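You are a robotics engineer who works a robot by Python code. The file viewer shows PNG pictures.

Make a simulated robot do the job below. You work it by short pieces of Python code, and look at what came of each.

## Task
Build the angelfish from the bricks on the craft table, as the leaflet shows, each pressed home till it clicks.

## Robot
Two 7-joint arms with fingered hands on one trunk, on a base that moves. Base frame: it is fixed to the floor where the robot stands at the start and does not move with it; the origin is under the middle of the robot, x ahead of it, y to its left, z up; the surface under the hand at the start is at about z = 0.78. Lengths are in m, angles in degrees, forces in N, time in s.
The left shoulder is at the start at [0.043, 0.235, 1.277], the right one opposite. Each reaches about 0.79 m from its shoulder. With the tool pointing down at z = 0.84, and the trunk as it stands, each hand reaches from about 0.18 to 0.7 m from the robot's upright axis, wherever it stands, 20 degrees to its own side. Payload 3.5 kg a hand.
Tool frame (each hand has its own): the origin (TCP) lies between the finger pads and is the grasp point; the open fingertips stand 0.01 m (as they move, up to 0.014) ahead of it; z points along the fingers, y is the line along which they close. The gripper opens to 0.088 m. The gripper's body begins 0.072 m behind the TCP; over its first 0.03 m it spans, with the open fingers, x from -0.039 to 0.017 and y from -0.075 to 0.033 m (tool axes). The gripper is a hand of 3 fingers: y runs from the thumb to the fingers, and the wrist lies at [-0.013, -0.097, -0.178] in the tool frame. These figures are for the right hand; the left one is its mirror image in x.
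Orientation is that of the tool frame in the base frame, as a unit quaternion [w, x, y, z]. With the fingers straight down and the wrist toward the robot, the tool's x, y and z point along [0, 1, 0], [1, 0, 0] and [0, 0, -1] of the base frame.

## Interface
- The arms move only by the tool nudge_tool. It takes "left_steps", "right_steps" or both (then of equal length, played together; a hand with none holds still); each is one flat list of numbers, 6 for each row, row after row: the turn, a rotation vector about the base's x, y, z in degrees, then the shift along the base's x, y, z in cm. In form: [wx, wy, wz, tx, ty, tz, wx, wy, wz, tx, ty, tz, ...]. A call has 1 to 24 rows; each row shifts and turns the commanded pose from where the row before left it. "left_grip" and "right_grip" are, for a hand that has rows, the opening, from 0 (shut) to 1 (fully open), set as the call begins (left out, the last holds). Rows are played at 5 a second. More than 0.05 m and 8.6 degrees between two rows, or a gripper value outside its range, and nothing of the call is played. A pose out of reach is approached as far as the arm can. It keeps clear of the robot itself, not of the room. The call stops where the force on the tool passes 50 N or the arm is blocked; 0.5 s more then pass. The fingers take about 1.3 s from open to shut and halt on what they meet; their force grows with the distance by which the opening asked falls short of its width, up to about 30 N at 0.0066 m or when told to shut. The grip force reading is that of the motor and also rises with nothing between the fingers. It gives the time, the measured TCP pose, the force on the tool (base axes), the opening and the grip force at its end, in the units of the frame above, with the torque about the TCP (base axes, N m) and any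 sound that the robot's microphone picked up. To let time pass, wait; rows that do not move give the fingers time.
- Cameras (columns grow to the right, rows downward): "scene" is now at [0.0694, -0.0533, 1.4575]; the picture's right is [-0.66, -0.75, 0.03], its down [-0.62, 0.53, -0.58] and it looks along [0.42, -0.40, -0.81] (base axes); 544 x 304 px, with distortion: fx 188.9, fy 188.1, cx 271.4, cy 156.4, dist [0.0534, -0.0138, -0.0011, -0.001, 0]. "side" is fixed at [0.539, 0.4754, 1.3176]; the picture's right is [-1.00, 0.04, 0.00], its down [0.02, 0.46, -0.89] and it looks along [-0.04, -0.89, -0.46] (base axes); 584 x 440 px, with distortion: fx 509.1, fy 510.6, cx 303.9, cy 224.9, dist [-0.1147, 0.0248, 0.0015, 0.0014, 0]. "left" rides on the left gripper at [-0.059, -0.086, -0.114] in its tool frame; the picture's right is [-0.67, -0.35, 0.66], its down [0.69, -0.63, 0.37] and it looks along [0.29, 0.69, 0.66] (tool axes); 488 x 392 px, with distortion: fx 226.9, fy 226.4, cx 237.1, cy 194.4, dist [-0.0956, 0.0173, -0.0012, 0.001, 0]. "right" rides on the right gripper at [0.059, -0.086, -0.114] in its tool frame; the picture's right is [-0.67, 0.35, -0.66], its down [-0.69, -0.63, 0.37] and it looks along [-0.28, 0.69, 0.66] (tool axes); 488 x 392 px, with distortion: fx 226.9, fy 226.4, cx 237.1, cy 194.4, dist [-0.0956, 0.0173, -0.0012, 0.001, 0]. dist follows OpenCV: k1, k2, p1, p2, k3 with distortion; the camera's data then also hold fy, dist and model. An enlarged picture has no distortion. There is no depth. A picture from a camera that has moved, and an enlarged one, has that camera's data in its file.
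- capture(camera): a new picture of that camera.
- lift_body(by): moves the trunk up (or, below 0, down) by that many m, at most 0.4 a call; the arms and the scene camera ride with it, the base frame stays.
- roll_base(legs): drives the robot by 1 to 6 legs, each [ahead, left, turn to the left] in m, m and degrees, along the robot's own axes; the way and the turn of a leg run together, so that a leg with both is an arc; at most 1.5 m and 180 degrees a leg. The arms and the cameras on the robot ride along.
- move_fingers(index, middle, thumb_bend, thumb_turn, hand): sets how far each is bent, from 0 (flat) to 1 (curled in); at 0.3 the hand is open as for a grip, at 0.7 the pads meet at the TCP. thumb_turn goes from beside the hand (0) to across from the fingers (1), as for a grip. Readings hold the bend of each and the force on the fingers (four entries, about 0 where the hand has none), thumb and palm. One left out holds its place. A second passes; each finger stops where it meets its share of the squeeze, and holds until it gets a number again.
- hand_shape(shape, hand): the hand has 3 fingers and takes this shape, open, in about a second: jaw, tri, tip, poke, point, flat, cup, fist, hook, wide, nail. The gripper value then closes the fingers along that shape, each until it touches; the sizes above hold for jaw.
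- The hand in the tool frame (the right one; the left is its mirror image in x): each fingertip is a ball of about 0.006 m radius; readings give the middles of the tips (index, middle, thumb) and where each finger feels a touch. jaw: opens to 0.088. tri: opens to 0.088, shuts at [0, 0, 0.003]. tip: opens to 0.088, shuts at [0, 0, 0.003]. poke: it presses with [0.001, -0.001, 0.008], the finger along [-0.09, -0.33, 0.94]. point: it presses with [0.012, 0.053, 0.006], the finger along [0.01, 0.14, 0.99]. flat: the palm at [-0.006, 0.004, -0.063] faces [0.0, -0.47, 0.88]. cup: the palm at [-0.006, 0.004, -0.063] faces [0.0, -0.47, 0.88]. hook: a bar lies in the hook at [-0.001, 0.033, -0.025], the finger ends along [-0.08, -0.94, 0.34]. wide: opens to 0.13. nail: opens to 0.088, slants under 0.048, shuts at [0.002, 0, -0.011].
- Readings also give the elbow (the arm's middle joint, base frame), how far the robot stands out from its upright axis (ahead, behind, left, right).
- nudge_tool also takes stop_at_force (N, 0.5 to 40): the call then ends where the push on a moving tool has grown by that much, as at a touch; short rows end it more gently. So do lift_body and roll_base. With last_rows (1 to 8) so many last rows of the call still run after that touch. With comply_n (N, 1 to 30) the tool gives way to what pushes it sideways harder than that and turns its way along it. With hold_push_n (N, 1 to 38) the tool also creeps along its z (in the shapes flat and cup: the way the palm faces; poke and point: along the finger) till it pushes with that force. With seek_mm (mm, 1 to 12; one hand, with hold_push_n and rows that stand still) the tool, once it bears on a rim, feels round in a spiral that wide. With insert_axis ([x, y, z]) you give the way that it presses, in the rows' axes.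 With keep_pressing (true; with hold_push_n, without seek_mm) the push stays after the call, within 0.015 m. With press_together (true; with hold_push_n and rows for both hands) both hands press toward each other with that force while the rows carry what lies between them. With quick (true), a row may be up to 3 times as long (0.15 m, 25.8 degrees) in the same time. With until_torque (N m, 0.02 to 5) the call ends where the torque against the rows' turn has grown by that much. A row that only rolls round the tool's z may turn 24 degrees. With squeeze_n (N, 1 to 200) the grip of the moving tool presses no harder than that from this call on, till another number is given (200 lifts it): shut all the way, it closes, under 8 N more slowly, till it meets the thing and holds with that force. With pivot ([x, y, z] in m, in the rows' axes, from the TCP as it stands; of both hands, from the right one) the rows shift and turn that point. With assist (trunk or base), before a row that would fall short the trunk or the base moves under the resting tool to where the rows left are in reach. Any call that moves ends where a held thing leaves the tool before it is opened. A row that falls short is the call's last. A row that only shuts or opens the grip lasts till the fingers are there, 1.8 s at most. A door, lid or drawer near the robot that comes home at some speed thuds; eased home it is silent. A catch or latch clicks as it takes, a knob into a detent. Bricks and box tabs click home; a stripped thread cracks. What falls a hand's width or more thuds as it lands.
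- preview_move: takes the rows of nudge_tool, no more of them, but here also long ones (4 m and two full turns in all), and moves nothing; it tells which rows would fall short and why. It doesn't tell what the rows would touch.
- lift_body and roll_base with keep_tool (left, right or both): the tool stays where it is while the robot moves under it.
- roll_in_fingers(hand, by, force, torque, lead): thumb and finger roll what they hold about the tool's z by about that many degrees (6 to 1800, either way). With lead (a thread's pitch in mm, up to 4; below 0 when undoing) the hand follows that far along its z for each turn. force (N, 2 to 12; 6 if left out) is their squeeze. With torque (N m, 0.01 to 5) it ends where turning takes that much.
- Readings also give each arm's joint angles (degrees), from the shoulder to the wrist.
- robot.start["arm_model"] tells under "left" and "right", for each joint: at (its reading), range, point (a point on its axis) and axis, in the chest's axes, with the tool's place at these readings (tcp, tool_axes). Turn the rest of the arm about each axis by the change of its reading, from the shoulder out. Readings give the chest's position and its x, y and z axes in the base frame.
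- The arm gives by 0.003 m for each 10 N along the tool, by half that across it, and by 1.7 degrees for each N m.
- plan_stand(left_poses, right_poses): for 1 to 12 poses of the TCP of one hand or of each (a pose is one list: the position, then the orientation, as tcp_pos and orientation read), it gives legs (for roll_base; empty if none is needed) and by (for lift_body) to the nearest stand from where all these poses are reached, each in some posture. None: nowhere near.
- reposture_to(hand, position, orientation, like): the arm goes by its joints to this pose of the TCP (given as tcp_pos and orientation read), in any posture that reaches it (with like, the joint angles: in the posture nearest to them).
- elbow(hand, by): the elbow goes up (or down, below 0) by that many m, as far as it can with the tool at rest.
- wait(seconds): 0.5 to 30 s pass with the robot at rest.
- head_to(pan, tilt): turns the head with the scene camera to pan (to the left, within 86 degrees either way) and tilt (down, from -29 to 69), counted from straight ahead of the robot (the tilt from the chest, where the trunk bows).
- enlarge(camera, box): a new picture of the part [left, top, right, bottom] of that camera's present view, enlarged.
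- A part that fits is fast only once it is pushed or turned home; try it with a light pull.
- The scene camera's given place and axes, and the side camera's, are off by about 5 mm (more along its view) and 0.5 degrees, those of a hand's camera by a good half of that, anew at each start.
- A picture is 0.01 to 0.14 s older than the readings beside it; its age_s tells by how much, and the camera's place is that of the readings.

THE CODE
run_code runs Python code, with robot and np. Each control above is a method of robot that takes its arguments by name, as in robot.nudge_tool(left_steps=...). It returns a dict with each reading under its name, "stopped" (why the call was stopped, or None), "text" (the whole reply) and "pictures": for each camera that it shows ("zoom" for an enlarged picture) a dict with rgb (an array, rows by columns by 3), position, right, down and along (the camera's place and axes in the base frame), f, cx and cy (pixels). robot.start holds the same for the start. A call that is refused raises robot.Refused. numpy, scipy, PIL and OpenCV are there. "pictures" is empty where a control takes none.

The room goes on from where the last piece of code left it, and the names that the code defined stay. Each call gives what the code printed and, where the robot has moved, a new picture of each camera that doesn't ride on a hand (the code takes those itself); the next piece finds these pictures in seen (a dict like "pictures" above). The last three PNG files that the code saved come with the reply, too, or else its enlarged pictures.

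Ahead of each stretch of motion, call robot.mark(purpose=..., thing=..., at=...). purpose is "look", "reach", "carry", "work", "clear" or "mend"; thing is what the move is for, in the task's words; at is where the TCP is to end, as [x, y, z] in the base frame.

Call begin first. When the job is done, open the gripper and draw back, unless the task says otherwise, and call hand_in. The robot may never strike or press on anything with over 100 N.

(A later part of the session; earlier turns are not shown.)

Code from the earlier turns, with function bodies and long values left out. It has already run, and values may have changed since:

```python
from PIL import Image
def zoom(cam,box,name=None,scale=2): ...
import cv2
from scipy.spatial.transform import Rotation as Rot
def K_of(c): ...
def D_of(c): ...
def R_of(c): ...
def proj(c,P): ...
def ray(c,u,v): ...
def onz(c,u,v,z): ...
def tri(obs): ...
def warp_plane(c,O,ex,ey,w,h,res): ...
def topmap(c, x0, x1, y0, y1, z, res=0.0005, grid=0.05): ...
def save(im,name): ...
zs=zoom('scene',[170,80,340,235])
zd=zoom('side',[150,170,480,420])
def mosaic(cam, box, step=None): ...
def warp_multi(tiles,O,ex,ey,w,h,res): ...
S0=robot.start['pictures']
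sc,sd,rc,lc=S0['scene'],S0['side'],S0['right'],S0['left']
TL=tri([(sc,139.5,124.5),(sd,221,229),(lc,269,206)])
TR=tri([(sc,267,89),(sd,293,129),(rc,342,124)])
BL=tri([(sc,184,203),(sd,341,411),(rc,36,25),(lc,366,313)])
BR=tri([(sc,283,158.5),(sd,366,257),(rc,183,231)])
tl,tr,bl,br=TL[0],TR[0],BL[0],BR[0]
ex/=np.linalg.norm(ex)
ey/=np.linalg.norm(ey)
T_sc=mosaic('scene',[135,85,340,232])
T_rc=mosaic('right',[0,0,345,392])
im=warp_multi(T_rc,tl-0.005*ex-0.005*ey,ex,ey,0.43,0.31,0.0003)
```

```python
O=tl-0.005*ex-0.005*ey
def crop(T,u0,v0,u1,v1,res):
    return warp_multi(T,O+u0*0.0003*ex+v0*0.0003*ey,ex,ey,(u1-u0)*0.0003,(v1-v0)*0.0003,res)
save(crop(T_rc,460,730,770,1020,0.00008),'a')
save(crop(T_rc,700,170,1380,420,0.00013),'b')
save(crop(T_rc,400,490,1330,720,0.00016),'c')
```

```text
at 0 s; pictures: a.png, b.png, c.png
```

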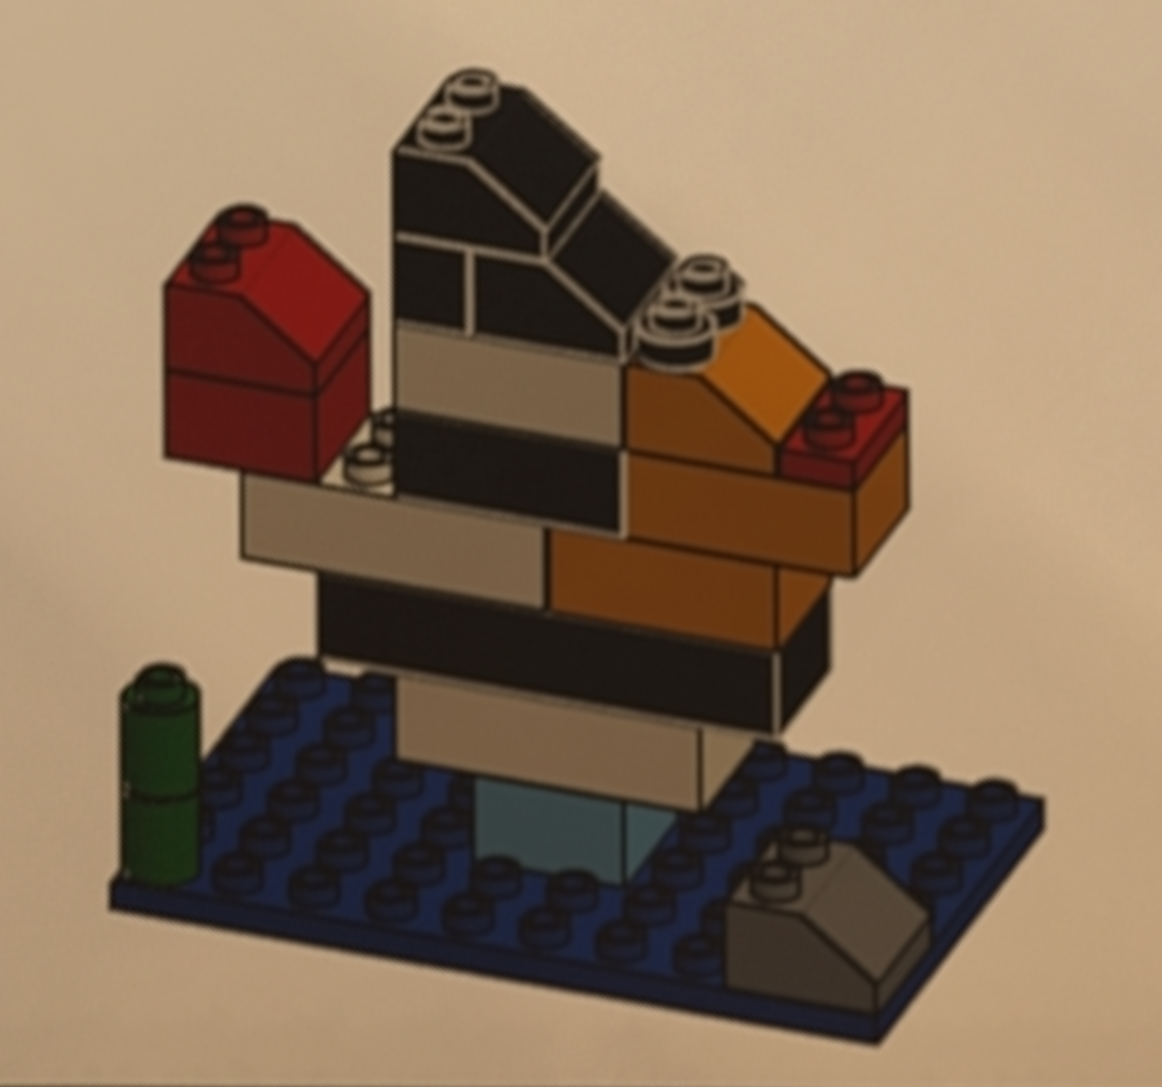

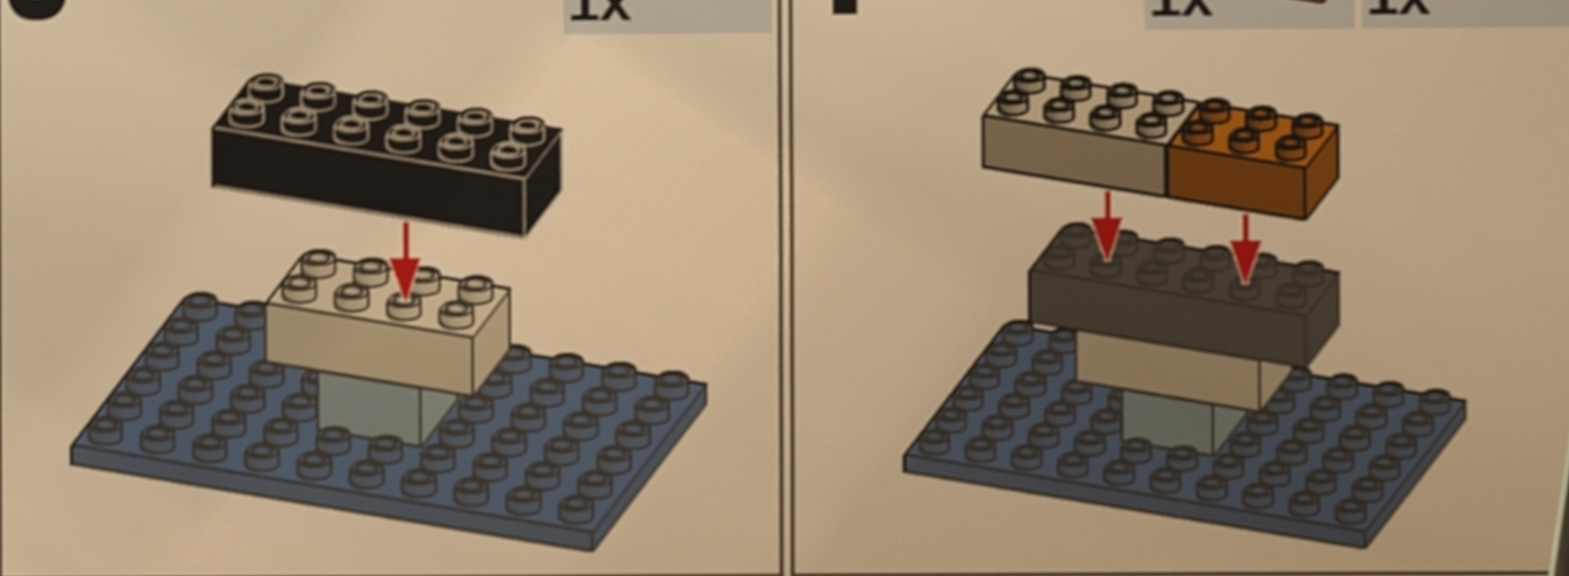

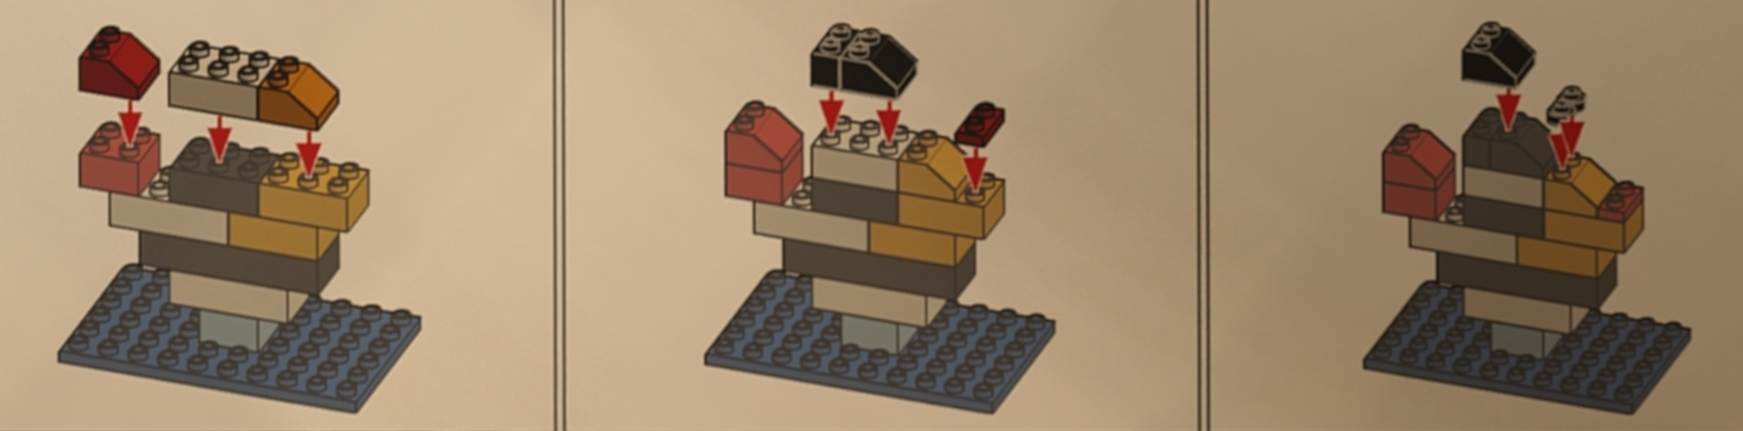

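```python
zoom('side',[240,0,584,260],'a',2)
zoom('side',[380,40,540,180],'b',1.8)
zoom('scene',[0,0,200,140],'c',2.2)
```

```text
at 0 s; pictures: a.png, b.png, c.png
```

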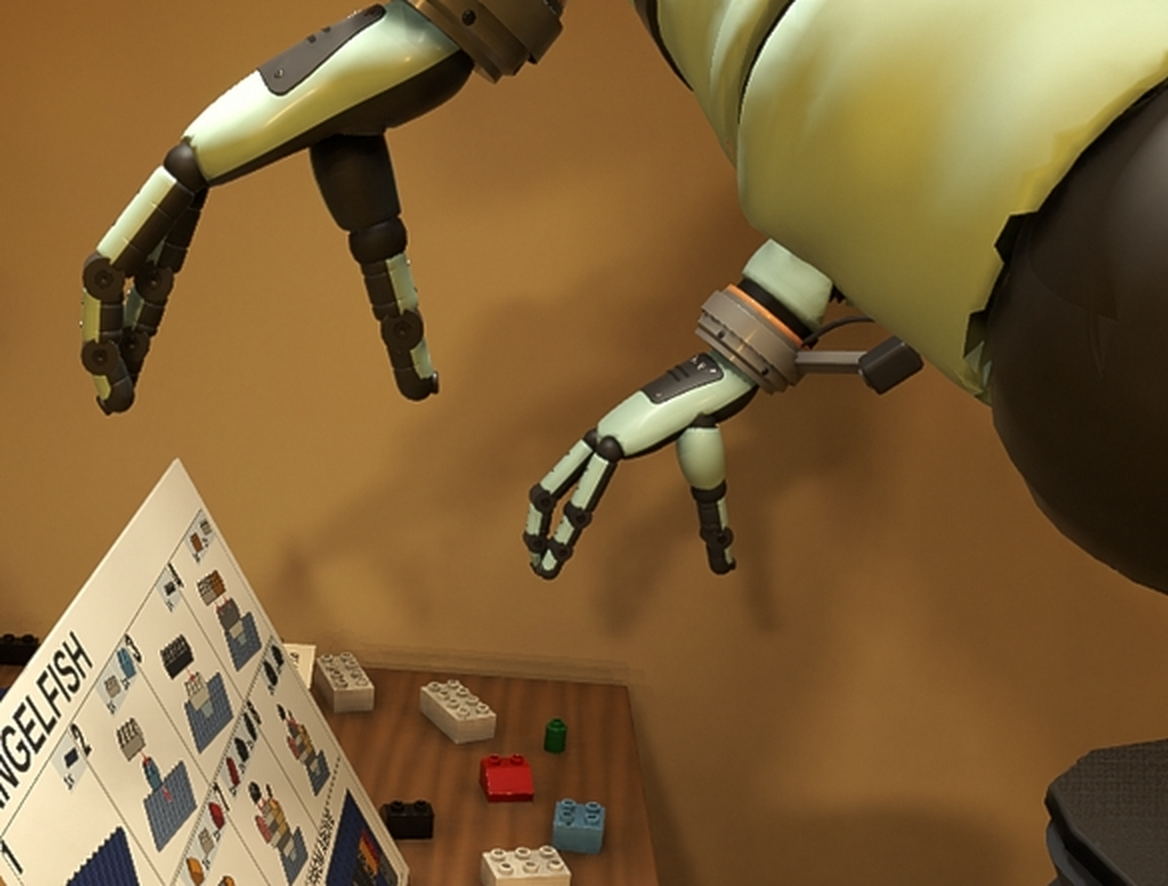

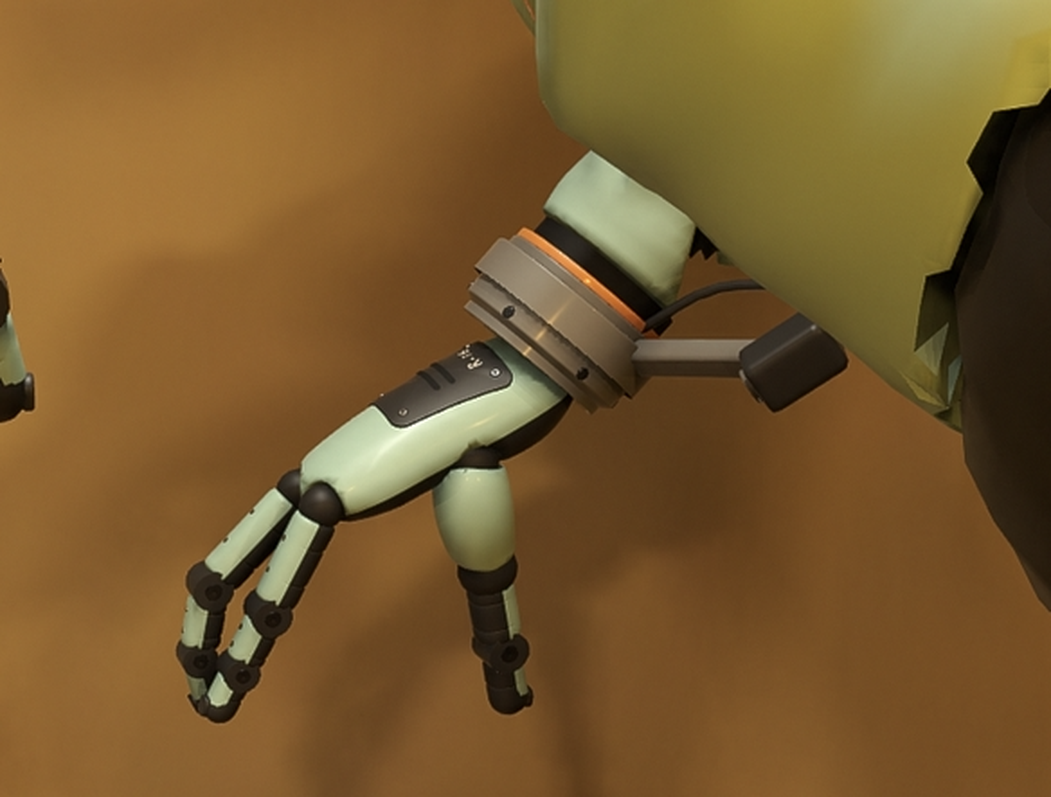

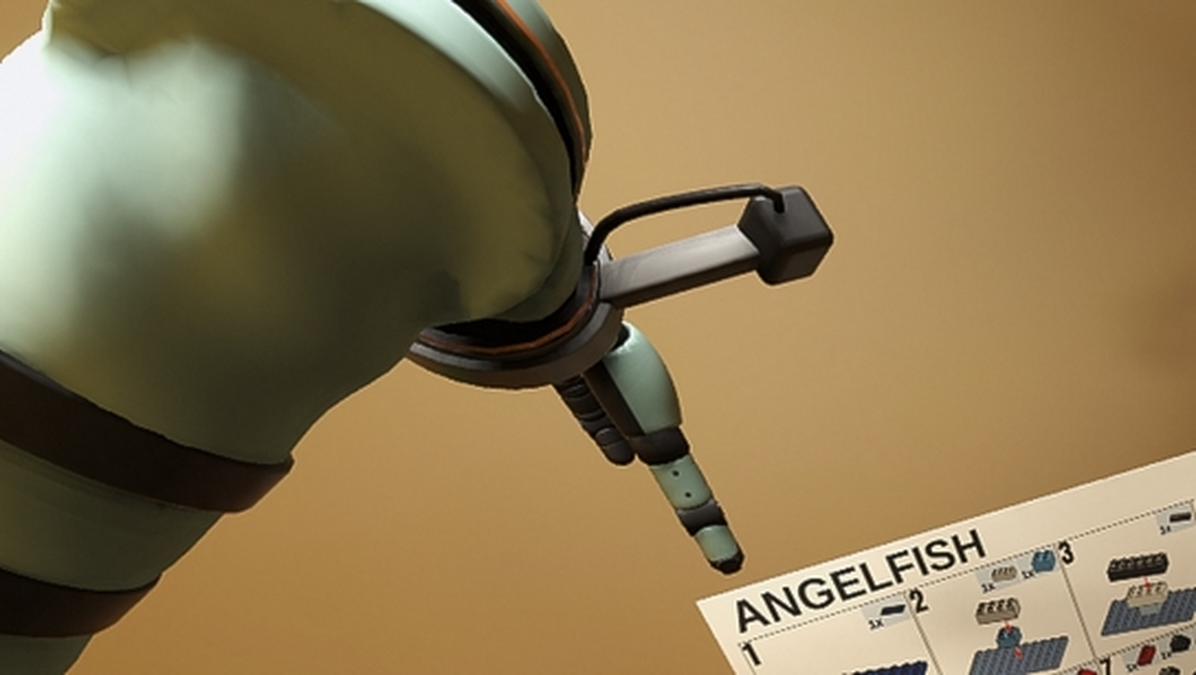

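```python
zoom('side',[0,0,584,440],'a',2)
zoom('scene',[0,0,544,304],'b',2.6)
zoom('right',[200,170,400,392],'c',2)
```

```text
at 0 s; pictures: a.png, b.png, c.png
```

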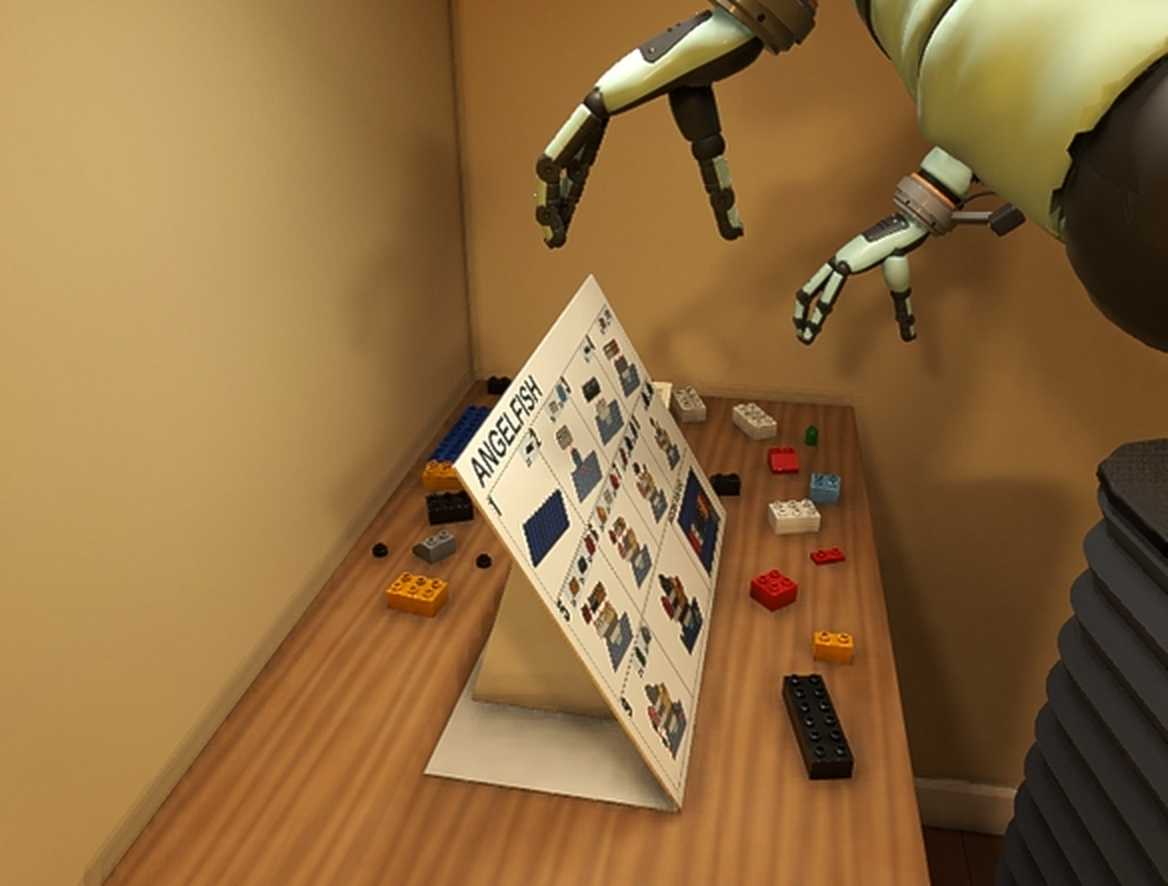

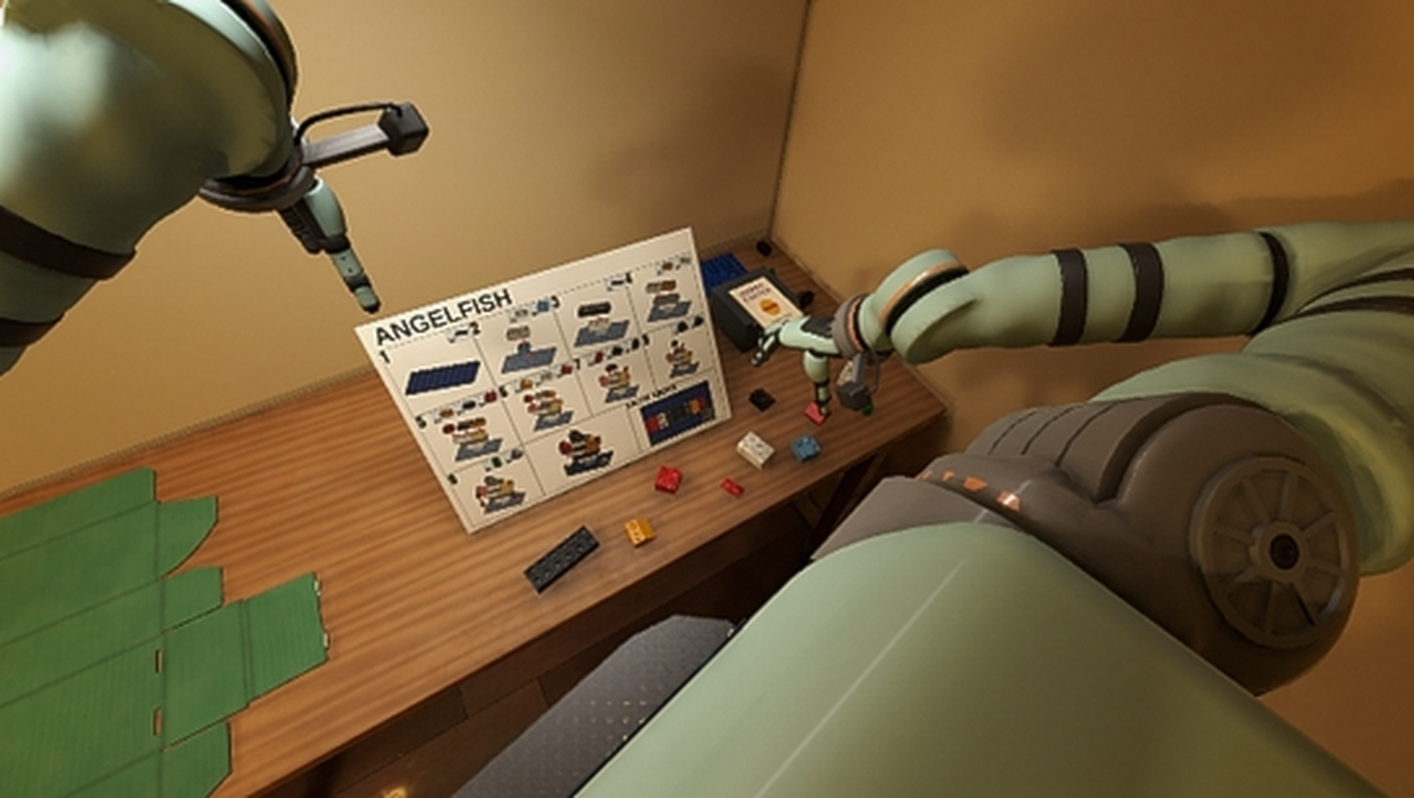

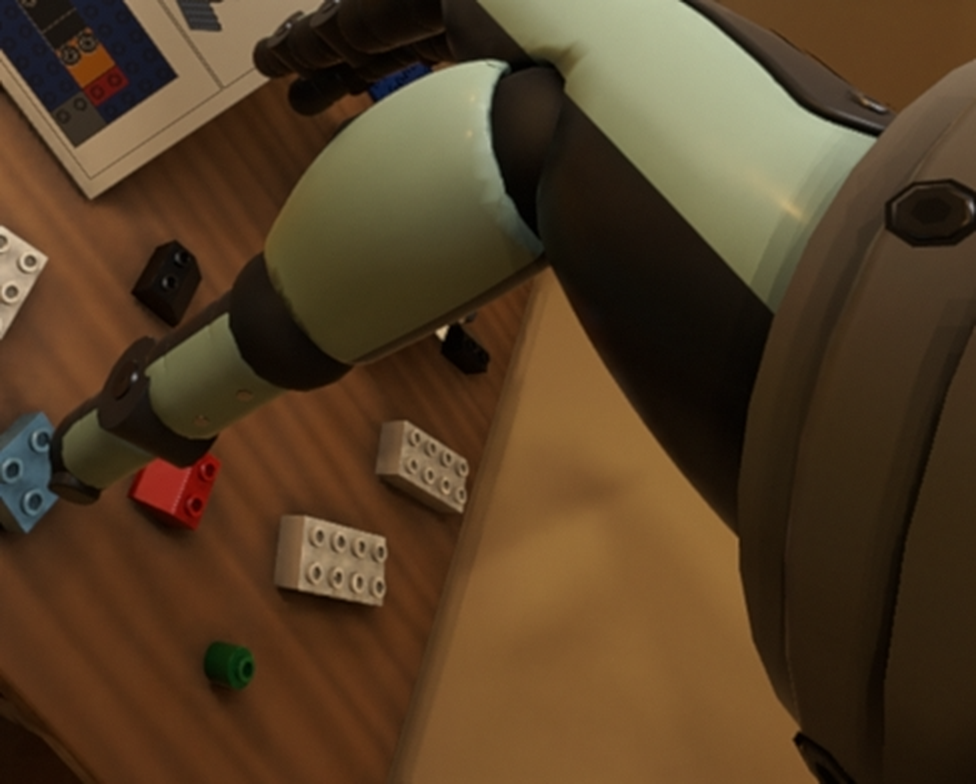

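```python
zD=zoom('side',[0,0,584,440]); zS=zoom('scene',[0,0,544,304])
f2=lambda u,v,s:((u+.5)/s-.5,(v+.5)/s-.5)
ZT=0.78
print('side front edge',[onz(zD,*f2(u,v,2),ZT) for u,v in [(853,407),(893,650),(929,884)]])
print('side back edge',[onz(zD,*f2(u,v,2),ZT) for u,v in [(477,380),(300,620),(104,884)]])
print('scene front edge',[onz(zS,*f2(u,v,2.6),ZT) for u,v in [(946,409),(600,598),(280,795)]])
print('scene back edge',[onz(zS,*f2(u,v,2.6),ZT) for u,v in [(769,236),(300,392),(0,502)]])
print('corner',tri([(zD,*f2(477,380,2)),(zS,*f2(769,236,2.6))]))
print('wall corner line', [onz(zD,*f2(474,375,2),ZT)])
print('green card',[onz(zS,*f2(u,v,2.6),ZT) for u,v in [(316,573),(328,659),(217,497),(153,468)]])
print('leaflet foot',[onz(zD,*f2(u,v,2),ZT) for u,v in [(425,774),(682,812),(473,700),(610,716),(499,612)]])
# body front
for u,v in [(1098,470),(1003,880)]:
    d=ray(zD,*f2(u,v,2)); 
    for y in (0.1,0,-0.1): print('body',y,zD['position']+d*(y-zD['position'][1])/d[1])
for u,v in [(680,615),(730,622),(450,797)]:
    print([onz(zS,*f2(u,v,2.6),z) for z in (0.85,0.9,0.95)])
zb=zoom('scene',[255,85,345,135])
for n,(u,v) in dict(bl=(236,445),bfl=(378,612)).items(): print(n,onz(zb,*f2(u,v,2),ZT))
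for z in (0.84,0.86,0.88): print(z,[onz(zb,*f2(u,v,2),z) for u,v in [(243,322),(478,224),(640,380),(400,488),(322,337),(477,271),(659,445)]])
zq=zoom('side',[315,175,455,295])
print('card',tri([(zb,*f2(659,445,2)),(zq,*f2(198,79,1.8))]))
print('plate corner',onz(zb,*f2(327,157,2),0.7864))
```

```text
side front edge [array([ 0.1629, -0.6963,  0.78  ]), array([ 0.2647, -0.1829,  0.78  ]), array([0.3136, 0.0555, 0.78  ])]
side back edge [array([ 0.6822, -0.8123,  0.78  ]), array([ 0.7967, -0.2478,  0.78  ]), array([0.8546, 0.0334, 0.78  ])]
scene front edge [array([ 0.1602, -0.6975,  0.78  ]), array([ 0.2839, -0.0886,  0.78  ]), array([0.3369, 0.2775, 0.78  ])]
scene back edge [array([ 0.6783, -0.8064,  0.78  ]), array([0.8771, 0.0926, 0.78  ]), array([0.9397, 0.4663, 0.78  ])]
corner (array([ 0.6808, -0.8088,  0.7798]), array([0.0019, 0.0019]))
wall corner line [array([ 0.6882, -0.8315,  0.78  ])]
green card [array([0.5529, 0.1722, 0.78  ]), array([0.4375, 0.1958, 0.78  ]), array([0.7554, 0.2404, 0.78  ]), array([0.8667, 0.2982, 0.78  ])]
leaflet foot [array([ 0.6569, -0.0543,  0.78  ]), array([ 0.4693, -0.0107,  0.78  ]), array([ 0.6282, -0.1336,  0.78  ]), array([ 0.5167, -0.1103,  0.78  ]), array([ 0.6146, -0.2526,  0.78  ])]
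body 0.1 [0.3016 0.1    1.1117]
body 0 [0.2384 0.     1.0568]
body -0.1 [ 0.1751 -0.1     1.0019]
body 0.1 [0.2936 0.1    0.8381]
body 0 [0.2282 0.     0.7104]
body -0.1 [ 0.1629 -0.1     0.5827]
[array([ 0.1865, -0.1426,  0.85  ]), array([ 0.1769, -0.1352,  0.9   ]), array([ 0.1673, -0.1279,  0.95  ])]
[array([ 0.1435, -0.1804,  0.85  ]), array([ 0.1374, -0.17  ,  0.9   ]), array([ 0.1313, -0.1595,  0.95  ])]
[array([0.2033, 0.1257, 0.85  ]), array([0.1923, 0.111 , 0.9   ]), array([0.1813, 0.0962, 0.95  ])]
bl [ 0.5748 -0.5434  0.78  ]
bfl [ 0.4692 -0.524   0.78  ]
0.84 [array([ 0.5799, -0.5486,  0.84  ]), array([ 0.5622, -0.6643,  0.84  ]), array([ 0.455, -0.646,  0.84 ]), array([ 0.4733, -0.532 ,  0.84  ]), array([ 0.5533, -0.5668,  0.84  ]), array([ 0.5416, -0.6428,  0.84  ]), array([ 0.4258, -0.6246,  0.84  ])]
0.86 [array([ 0.5633, -0.5326,  0.86  ]), array([ 0.5462, -0.6445,  0.86  ]), array([ 0.4425, -0.6268,  0.86  ]), array([ 0.4603, -0.5165,  0.86  ]), array([ 0.5376, -0.5502,  0.86  ]), array([ 0.5264, -0.6237,  0.86  ]), array([ 0.4143, -0.6061,  0.86  ])]
0.88 [array([ 0.5468, -0.5165,  0.88  ]), array([ 0.5303, -0.6247,  0.88  ]), array([ 0.43  , -0.6076,  0.88  ]), array([ 0.4472, -0.501 ,  0.88  ]), array([ 0.5219, -0.5336,  0.88  ]), array([ 0.5111, -0.6046,  0.88  ]), array([ 0.4027, -0.5876,  0.88  ])]
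card (array([ 0.4188, -0.6126,  0.8544]), array([0.0013, 0.0013]))
plate corner [ 0.6833 -0.6973  0.7864]
at 0 s; pictures: 084_zoom.png, 085_zoom.png, 086_zoom.png
```

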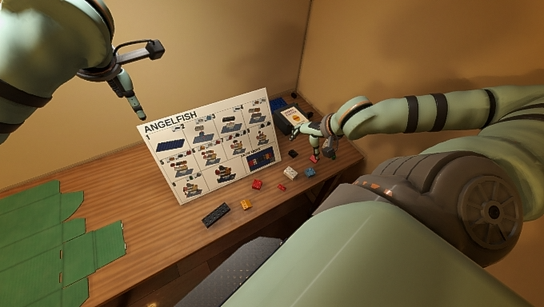

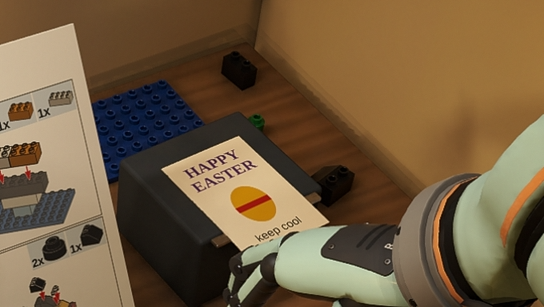

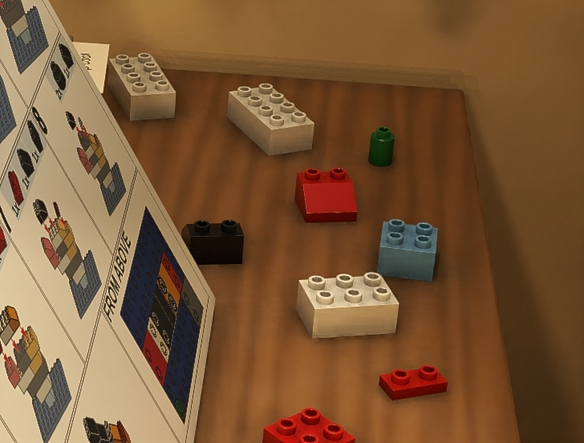

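```python
th=np.radians(-11.4); U=np.array([np.cos(th),np.sin(th),0]); V=np.array([-np.sin(th),np.cos(th),0]); Z=np.array([0,0,1.])
def W(u,v,z): return u*U+v*V+z*Z
def UV(p): return np.array([p@U,p@V,p[2]])
def Rdown(yaw):  # tool y (thumb->fingers) heading in degrees (base)
    a=np.radians(yaw); y=np.array([np.cos(a),np.sin(a),0]); z=-Z; return np.stack([np.cross(y,z),y,z],1)
def quat(R): q=Rot.from_matrix(R).as_quat(); return [float(q[3]),float(q[0]),float(q[1]),float(q[2])]
def Rq(q): return Rot.from_quat([q[1],q[2],q[3],q[0]]).as_matrix()
def pose(p,R): return [float(x) for x in p]+quat(R)
r=robot.preview_move(right_steps=[0,0,-11,0,-6,-19]); print(r)
for name,p,yaw in [('plate',W(0.76,-0.47,0.80),-11),('plate',W(0.76,-0.47,0.80),-101),('1x2',W(0.776,-0.608,0.795),-45),('orangeA',W(0.73,-0.128,0.795),-101),('orangeA',W(0.73,-0.128,0.795),79)]:
    for h in ('left','right'):
        try:
            r=robot.plan_stand(**{h+'_poses':[pose(p,Rdown(yaw))]}); print(name,yaw,h,r['text'])
        except Exception as e: print(name,h,e)
```

```text
{'stopped': None, 'text': 'every row is in reach\nright fingertips at the last pose, as now bent (base frame): [[0.306, -0.449, 0.814], [0.304, -0.463, 0.813], [0.208, -0.435, 0.815]]', 'every row is in reach': '', 'right fingertips at the last pose, as now bent (base frame)': [[0.306, -0.449, 0.814], [0.304, -0.463, 0.813], [0.208, -0.435, 0.815]], 'pictures': {}}
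plate -11 left legs: [[0.0, -0.375, 0.0], [0.0, 0.0, -30.0]]
by: -0.3
plate -11 right legs: [[0.075, -0.075, 0.0]]
by: -0.3
plate -101 left legs: [[0.075, -0.225, 0.0], [0.0, 0.0, -60.0]]
by: -0.2
plate -101 right legs: [[0.15, -0.075, 0.0]]
by: -0.2
1x2 -45 left legs: [[0.075, -0.3, 0.0], [0.0, 0.0, -60.0]]
by: -0.2
1x2 -45 right legs: [[0.075, -0.225, 0.0]]
by: -0.2
orangeA -101 left legs: [[0.15, -0.15, 0.0], [0.0, 0.0, -15.0]]
by: -0.2
orangeA -101 right legs: [[0.15, 0.075, 0.0]]
by: -0.2
orangeA 79 left legs: [[0.075, -0.225, 0.0], [0.0, 0.0, -30.0]]
by: -0.2
orangeA 79 right legs: [[0.15, -0.075, 0.0]]
by: -0.2
at 0 s; pictures: scene, side
```

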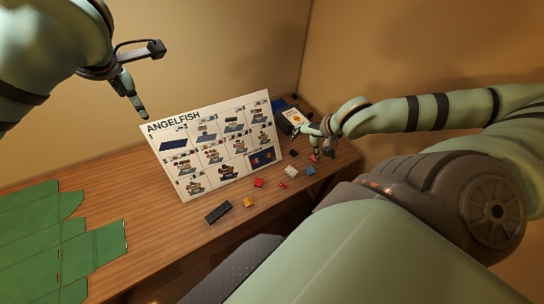

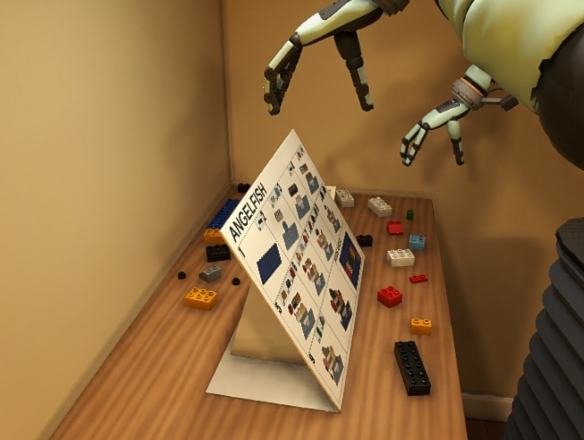

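```python
for u in (0.8,0.85,0.9,0.95,1.0,1.1,1.3):
    for h in ('left','right'):
        r=robot.plan_stand(**{h+'_poses':[pose(W(u,0.0,0.85),Rdown(-11))]}); print(u,h,r['text'].replace('\n',' '))
for v in (-0.7,-0.9,-1.1):
    r=robot.plan_stand(right_poses=[pose(W(0.4,v,0.85),Rdown(-60))]); print(v,r['text'].replace('\n',' '))
print(robot.preview_move(right_steps=[0,0,-11,42,-20,-19])['text'])
print(robot.preview_move(right_steps=[0,0,-11,32,-20,-19])['text'])
```

```text
0.8 left legs: [[0.15, -0.075, 0.0], [0.0, 0.0, -15.0]] by: -0.2
0.8 right legs: [[0.15, 0.0, 0.0]] by: -0.2
0.85 left legs: [[0.15, -0.15, 0.0], [0.0, 0.0, -15.0]] by: -0.2
0.85 right legs: [[0.15, 0.0, 0.0], [0.0, 0.0, 15.0]] by: -0.2
0.9 left legs: [[0.075, -0.075, 0.0], [0.0, 0.0, -60.0]] by: -0.2
0.9 right legs: [[0.15, 0.0, 0.0], [0.0, 0.0, 30.0]] by: -0.2
0.95 left legs: [[0.15, 0.0, 0.0], [0.0, 0.0, -60.0]] by: -0.2
0.95 right legs: [[0.15, 0.0, 0.0], [0.0, 0.0, 30.0]] by: -0.2
1.0 left legs: [[0.15, 0.0, 0.0], [0.0, 0.0, -60.0]] by: -0.2
1.0 right legs: [[0.15, 0.0, 0.0], [0.0, 0.0, 30.0]] by: -0.2
1.1 left legs: None by: None
1.1 right legs: None by: None
1.3 left legs: None by: None
1.3 right legs: None by: None
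-0.7 legs: [] by: -0.2
-0.9 legs: [[0.0, -0.225, 0.0]] by: -0.1
-1.1 legs: [[0.0, -0.375, 0.0]] by: -0.2
right hand would fall short: row 1 (row 1: the arm is stretched; short by 0.109 m and 2.0 degrees; the last pose is in reach with the trunk moved by -0.3 m; with assist the robot looks for a place from which the rows are in reach)
right fingertips at the last pose, as now bent (base frame): [[0.726, -0.589, 0.814], [0.724, -0.603, 0.813], [0.628, -0.575, 0.815]]
right hand would fall short: row 1 (row 1: the arm is stretched; short by 0.032 m and 1.0 degrees; the last pose is in reach with the trunk moved by -0.15 m; with assist the robot looks for a place from which the rows are in reach)
right fingertips at the last pose, as now bent (base frame): [[0.626, -0.589, 0.814], [0.624, -0.603, 0.813], [0.528, -0.575, 0.815]]
at 0 s; pictures: scene, side
```

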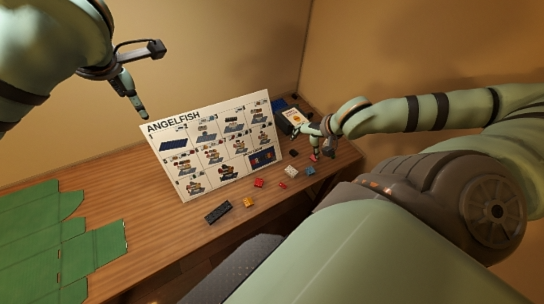

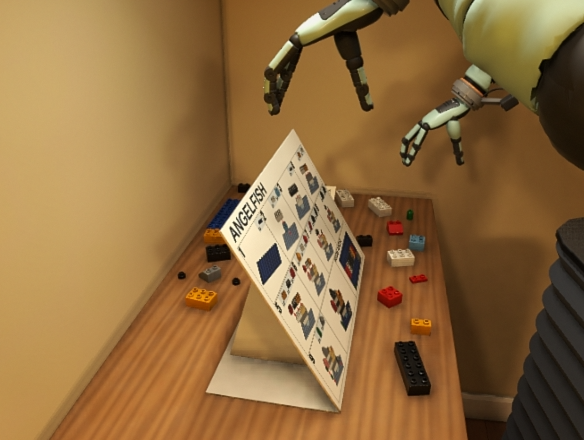

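```python
import re,time
p0=np.array(robot.start['right_tcp_pos'])
def probe(p):
    d=(np.array(p)-p0)*100
    t=robot.preview_move(right_steps=[0,0,0]+[float(x) for x in d])['text']
    if 'every row' in t: return 0
    m=re.search(r'trunk moved by (-?[\d.]+)',t)
    return float(m.group(1)) if m else None
t0=time.time()
for z in (0.95,0.8,0.65):
    print(z,[(round(x,2),probe([x,-0.222,z])) for x in np.arange(0.58,0.98,0.02)])
print(time.time()-t0)
```

```text
0.95 [(np.float64(0.58), 0), (np.float64(0.6), 0), (np.float64(0.62), 0), (np.float64(0.64), 0), (np.float64(0.66), 0), (np.float64(0.68), 0), (np.float64(0.7), 0), (np.float64(0.72), -0.15), (np.float64(0.74), -0.2), (np.float64(0.76), -0.25), (np.float64(0.78), -0.2), (np.float64(0.8), -0.25), (np.float64(0.82), -0.3), (np.float64(0.84), -0.3), (np.float64(0.86), -0.3), (np.float64(0.88), -0.15), (np.float64(0.9), -0.15), (np.float64(0.92), -0.15), (np.float64(0.94), -0.3), (np.float64(0.96), -0.3)]
0.8 [(np.float64(0.58), 0), (np.float64(0.6), 0), (np.float64(0.62), 0), (np.float64(0.64), 0), (np.float64(0.66), -0.1), (np.float64(0.68), -0.1), (np.float64(0.7), -0.15), (np.float64(0.72), -0.2), (np.float64(0.74), -0.2), (np.float64(0.76), -0.25), (np.float64(0.78), -0.25), (np.float64(0.8), -0.3), (np.float64(0.82), -0.25), (np.float64(0.84), -0.3), (np.float64(0.86), -0.3), (np.float64(0.88), -0.3), (np.float64(0.9), -0.3), (np.float64(0.92), -0.15), (np.float64(0.94), -0.3), (np.float64(0.96), -0.3)]
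0.65 [(np.float64(0.58), -0.1), (np.float64(0.6), -0.1), (np.float64(0.62), -0.15), (np.float64(0.64), -0.15), (np.float64(0.66), -0.2), (np.float64(0.68), -0.2), (np.float64(0.7), -0.2), (np.float64(0.72), -0.25), (np.float64(0.74), -0.25), (np.float64(0.76), -0.25), (np.float64(0.78), -0.3), (np.float64(0.8), -0.3), (np.float64(0.82), -0.3), (np.float64(0.84), -0.3), (np.float64(0.86), -0.3), (np.float64(0.88), -0.3), (np.float64(0.9), -0.3), (np.float64(0.92), -0.3), (np.float64(0.94), -0.3), (np.float64(0.96), -0.3)]
28.313936948776245
at 0 s; pictures: scene, side
```

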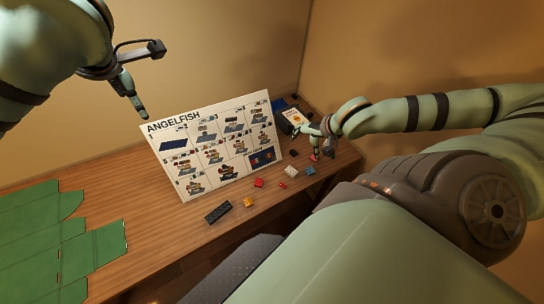

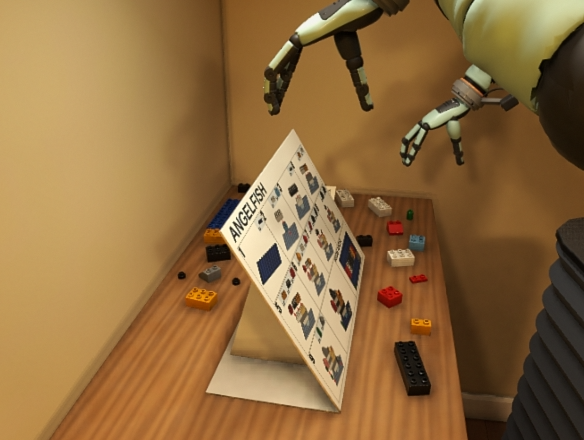

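```python
AM=robot.start['arm_model']
def rodr(a,t):
    a=np.asarray(a);K=np.array([[0,-a[2],a[1]],[a[2],0,-a[0]],[-a[1],a[0],0]]);return np.eye(3)+np.sin(t)*K+(1-np.cos(t))*K@K
class Arm:
    def __init__(s,h):
        m=AM[h]; s.h=h; s.q0=np.array(m['at']); s.rng=np.array(m['range']); s.P=np.array(m['point']); s.A=np.array(m['axis']); s.A/=np.linalg.norm(s.A,axis=1)[:,None]
        s.tcp=np.array(m['tcp']); R=np.array(m['tool_axes']).T; u,_,vt=np.linalg.svd(R); s.R0=u@vt
    def fk(s,q):
        R=np.eye(3);t=np.zeros(3);P=[];A=[]
        for i in range(7):
            p=R@s.P[i]+t;a=R@s.A[i];P.append(p);A.append(a)
            Ri=rodr(a,np.radians(q[i]-s.q0[i])); R=Ri@R; t=Ri@(t-p)+p
        return R@s.tcp+t,R@s.R0,np.array(P),np.array(A)
ARM={h:Arm(h) for h in ('left','right')}
def chest(r):
    R=np.array(r['chest axes']).T;u,_,vt=np.linalg.svd(R);return np.array(r['chest position']),u@vt
def fkw(h,q,ch):
    p,R,P,A=ARM[h].fk(q);c,Rc=ch
    return Rc@p+c,Rc@R,P@Rc.T+c,A@Rc.T
def hand_spheres(h,opening=0.05):
    sx=1 if h=='right' else -1; o=opening/2+0.006
    S=[(0.005,o,0.003,0.007),(-0.009,o,0.003,0.007),(0,-o,0.003,0.007),
       (0.007,o+0.006,-0.02,0.009),(-0.012,o+0.006,-0.02,0.009),(0,-o-0.004,-0.02,0.009),
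       (0.01,max(o+0.003,0.035),-0.04,0.01),(-0.014,max(o+0.003,0.035),-0.04,0.01),(0,-0.037,-0.045,0.012),
       (-0.003,0.02,-0.068,0.02),(0,-0.035,-0.07,0.017),(-0.008,-0.01,-0.085,0.024),(-0.011,-0.04,-0.105,0.028),
       (-0.013,-0.055,-0.123,0.042),(-0.013,-0.075,-0.15,0.042),
       (0.063,-0.094,-0.122,0.021),(0.03,-0.075,-0.122,0.015),(0.045,-0.09,-0.14,0.018)]
    S=np.array(S);S[:,0]*=sx;return S
def arm_spheres(h,q,ch,opening=0.05):
    p,R,P,A=fkw(h,q,ch); H=hand_spheres(h,opening)
    out=[np.c_[H[:,:3]@R.T+p,H[:,3]]]
    out.append(np.r_[P[5],0.058][None])
    for t in np.linspace(0.1,0.85,7): out.append(np.r_[P[3]*(1-t)+P[5]*t,0.045][None])
    out.append(np.r_[P[3],0.062][None])
    for t in np.linspace(0.0,0.85,6): out.append(np.r_[P[1]*(1-t)+P[3]*t,0.062][None])
    return np.vstack(out)
st=robot.start; ch0=chest(st)
for h in ('left','right'):
    p,R,P,A=fkw(h,st[h+'_joint angles'],ch0); print(h,p,st[h+'_tcp_pos'],P[3],st[h+'_elbow'],R.T@(P[5]-p))
def draw_spheres(c,S,scale=2):
    im=cv2.resize(c['rgb'],None,fx=scale,fy=scale,interpolation=cv2.INTER_CUBIC)
    for s in S:
        d=(s[:3]-c['position'])@c['along']
        if d<0.1: continue
        uv=(proj(c,s[:3])+.5)*scale-.5
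        cv2.circle(im,tuple(int(x) for x in uv),int(s[3]*c['f']/d*scale),(0,255,255),1)
    return im
S=np.vstack([arm_spheres(h,st[h+'_joint angles'],ch0,0.088) for h in ('left','right')])
save(draw_spheres(zS,S,2.4),'a');save(draw_spheres(zD,S,2),'b')
```

```text
left [ 0.492  -0.063   1.1881] [0.4933, -0.0651, 1.1863] [0.3441 0.2127 1.2621] [0.3443, 0.213, 1.265] [ 0.0127 -0.0969 -0.1779]
right [ 0.2567 -0.3835  1.0062] [0.258, -0.3856, 1.0042] [-0.073  -0.5286  1.2878] [-0.0739, -0.5304, 1.2877] [-0.0126 -0.0969 -0.1778]
at 0 s; pictures: a.png, b.png
```

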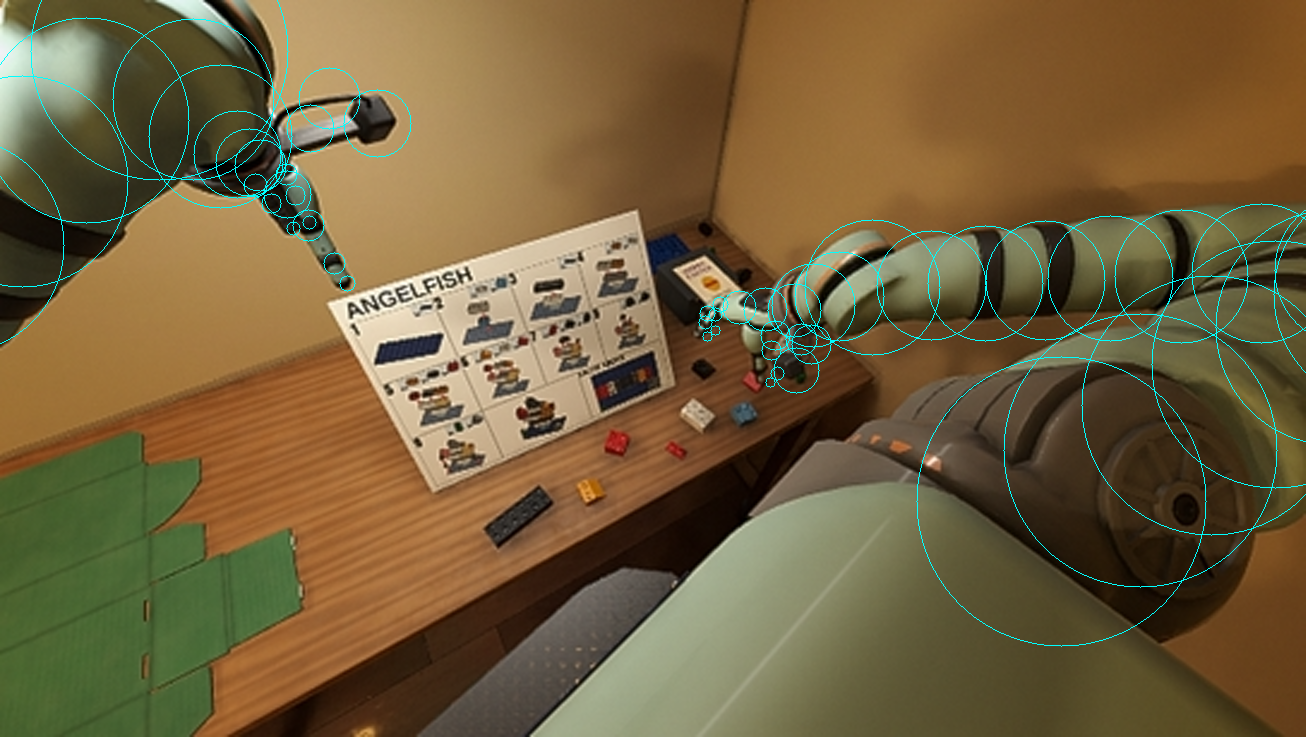

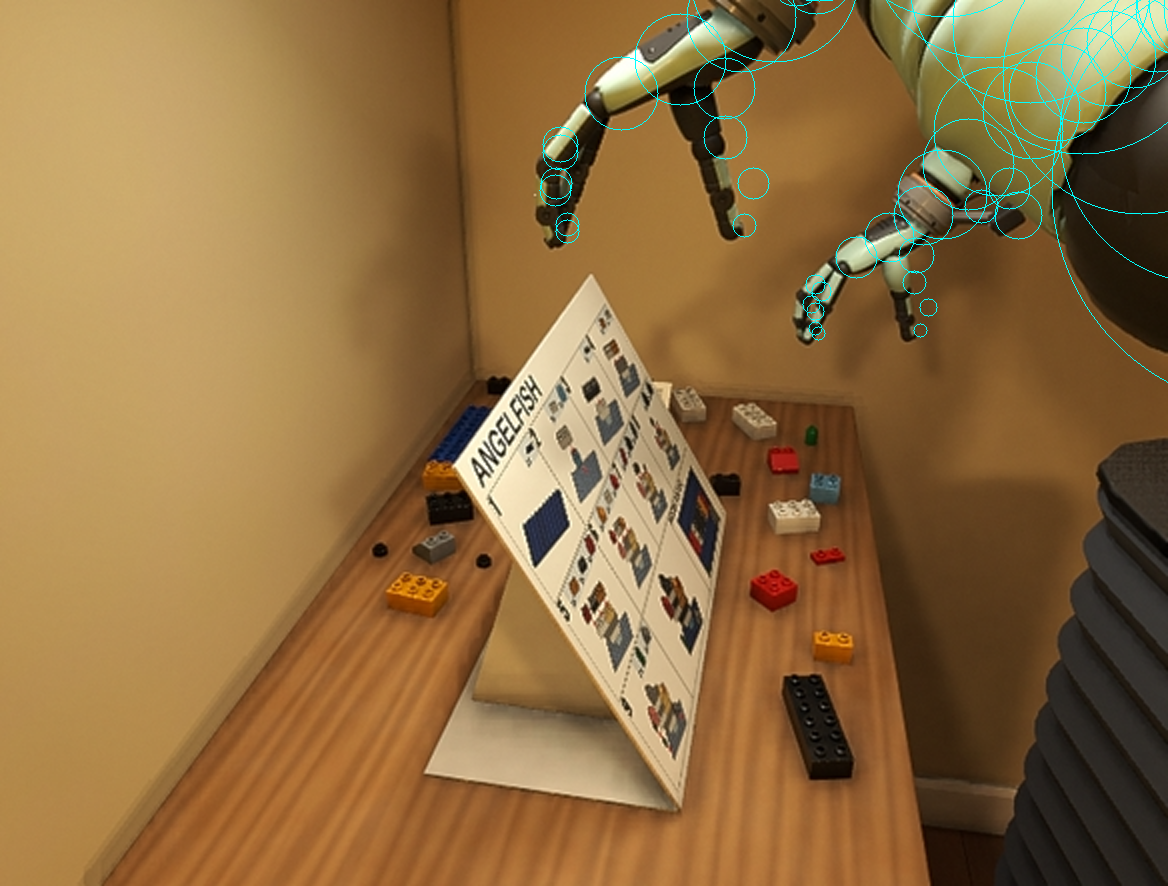

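```python
T_sd=mosaic('side',[165,172,455,410])
def tmap(T,u0,u1,v0,v1,z,res=0.0004,grid=0.05):
    im=warp_multi(T,W(u1,v1,z),-V,-U,v1-v0,u1-u0,res).copy()
    if grid:
        for x in np.arange(np.ceil(u0/grid)*grid,u1,grid):
            vv=int(round((u1-x)/res)); cv2.putText(im,'%.2f'%x,(2,vv+4),0,0.45,(0,255,0),1)
            for y in np.arange(np.ceil(v0/grid)*grid,v1,grid):
                uu=int(round((v1-y)/res)); cv2.drawMarker(im,(uu,vv),(0,255,0),cv2.MARKER_CROSS,5,1)
        for y in np.arange(np.ceil(v0/grid)*grid,v1,grid):
            uu=int(round((v1-y)/res)); cv2.putText(im,'%.2f'%y,(uu-18,12),0,0.45,(0,255,0),1)
    return im
save(np.vstack([tmap(T_sd,0.63,0.85,-0.68,-0.06,0.803),tmap(T_sc,0.53,0.85,-0.68,-0.06,0.803)]),'a')
save(np.vstack([tmap(T_sd,0.29,0.57,-0.66,0.06,0.803,0.00045),tmap(T_sc,0.29,0.50,-0.66,0.06,0.803,0.00045),tmap(T_rc,0.29,0.57,-0.66,0.06,0.803,0.00045)]),'b')
```

```text
at 0 s; pictures: a.png, b.png
```

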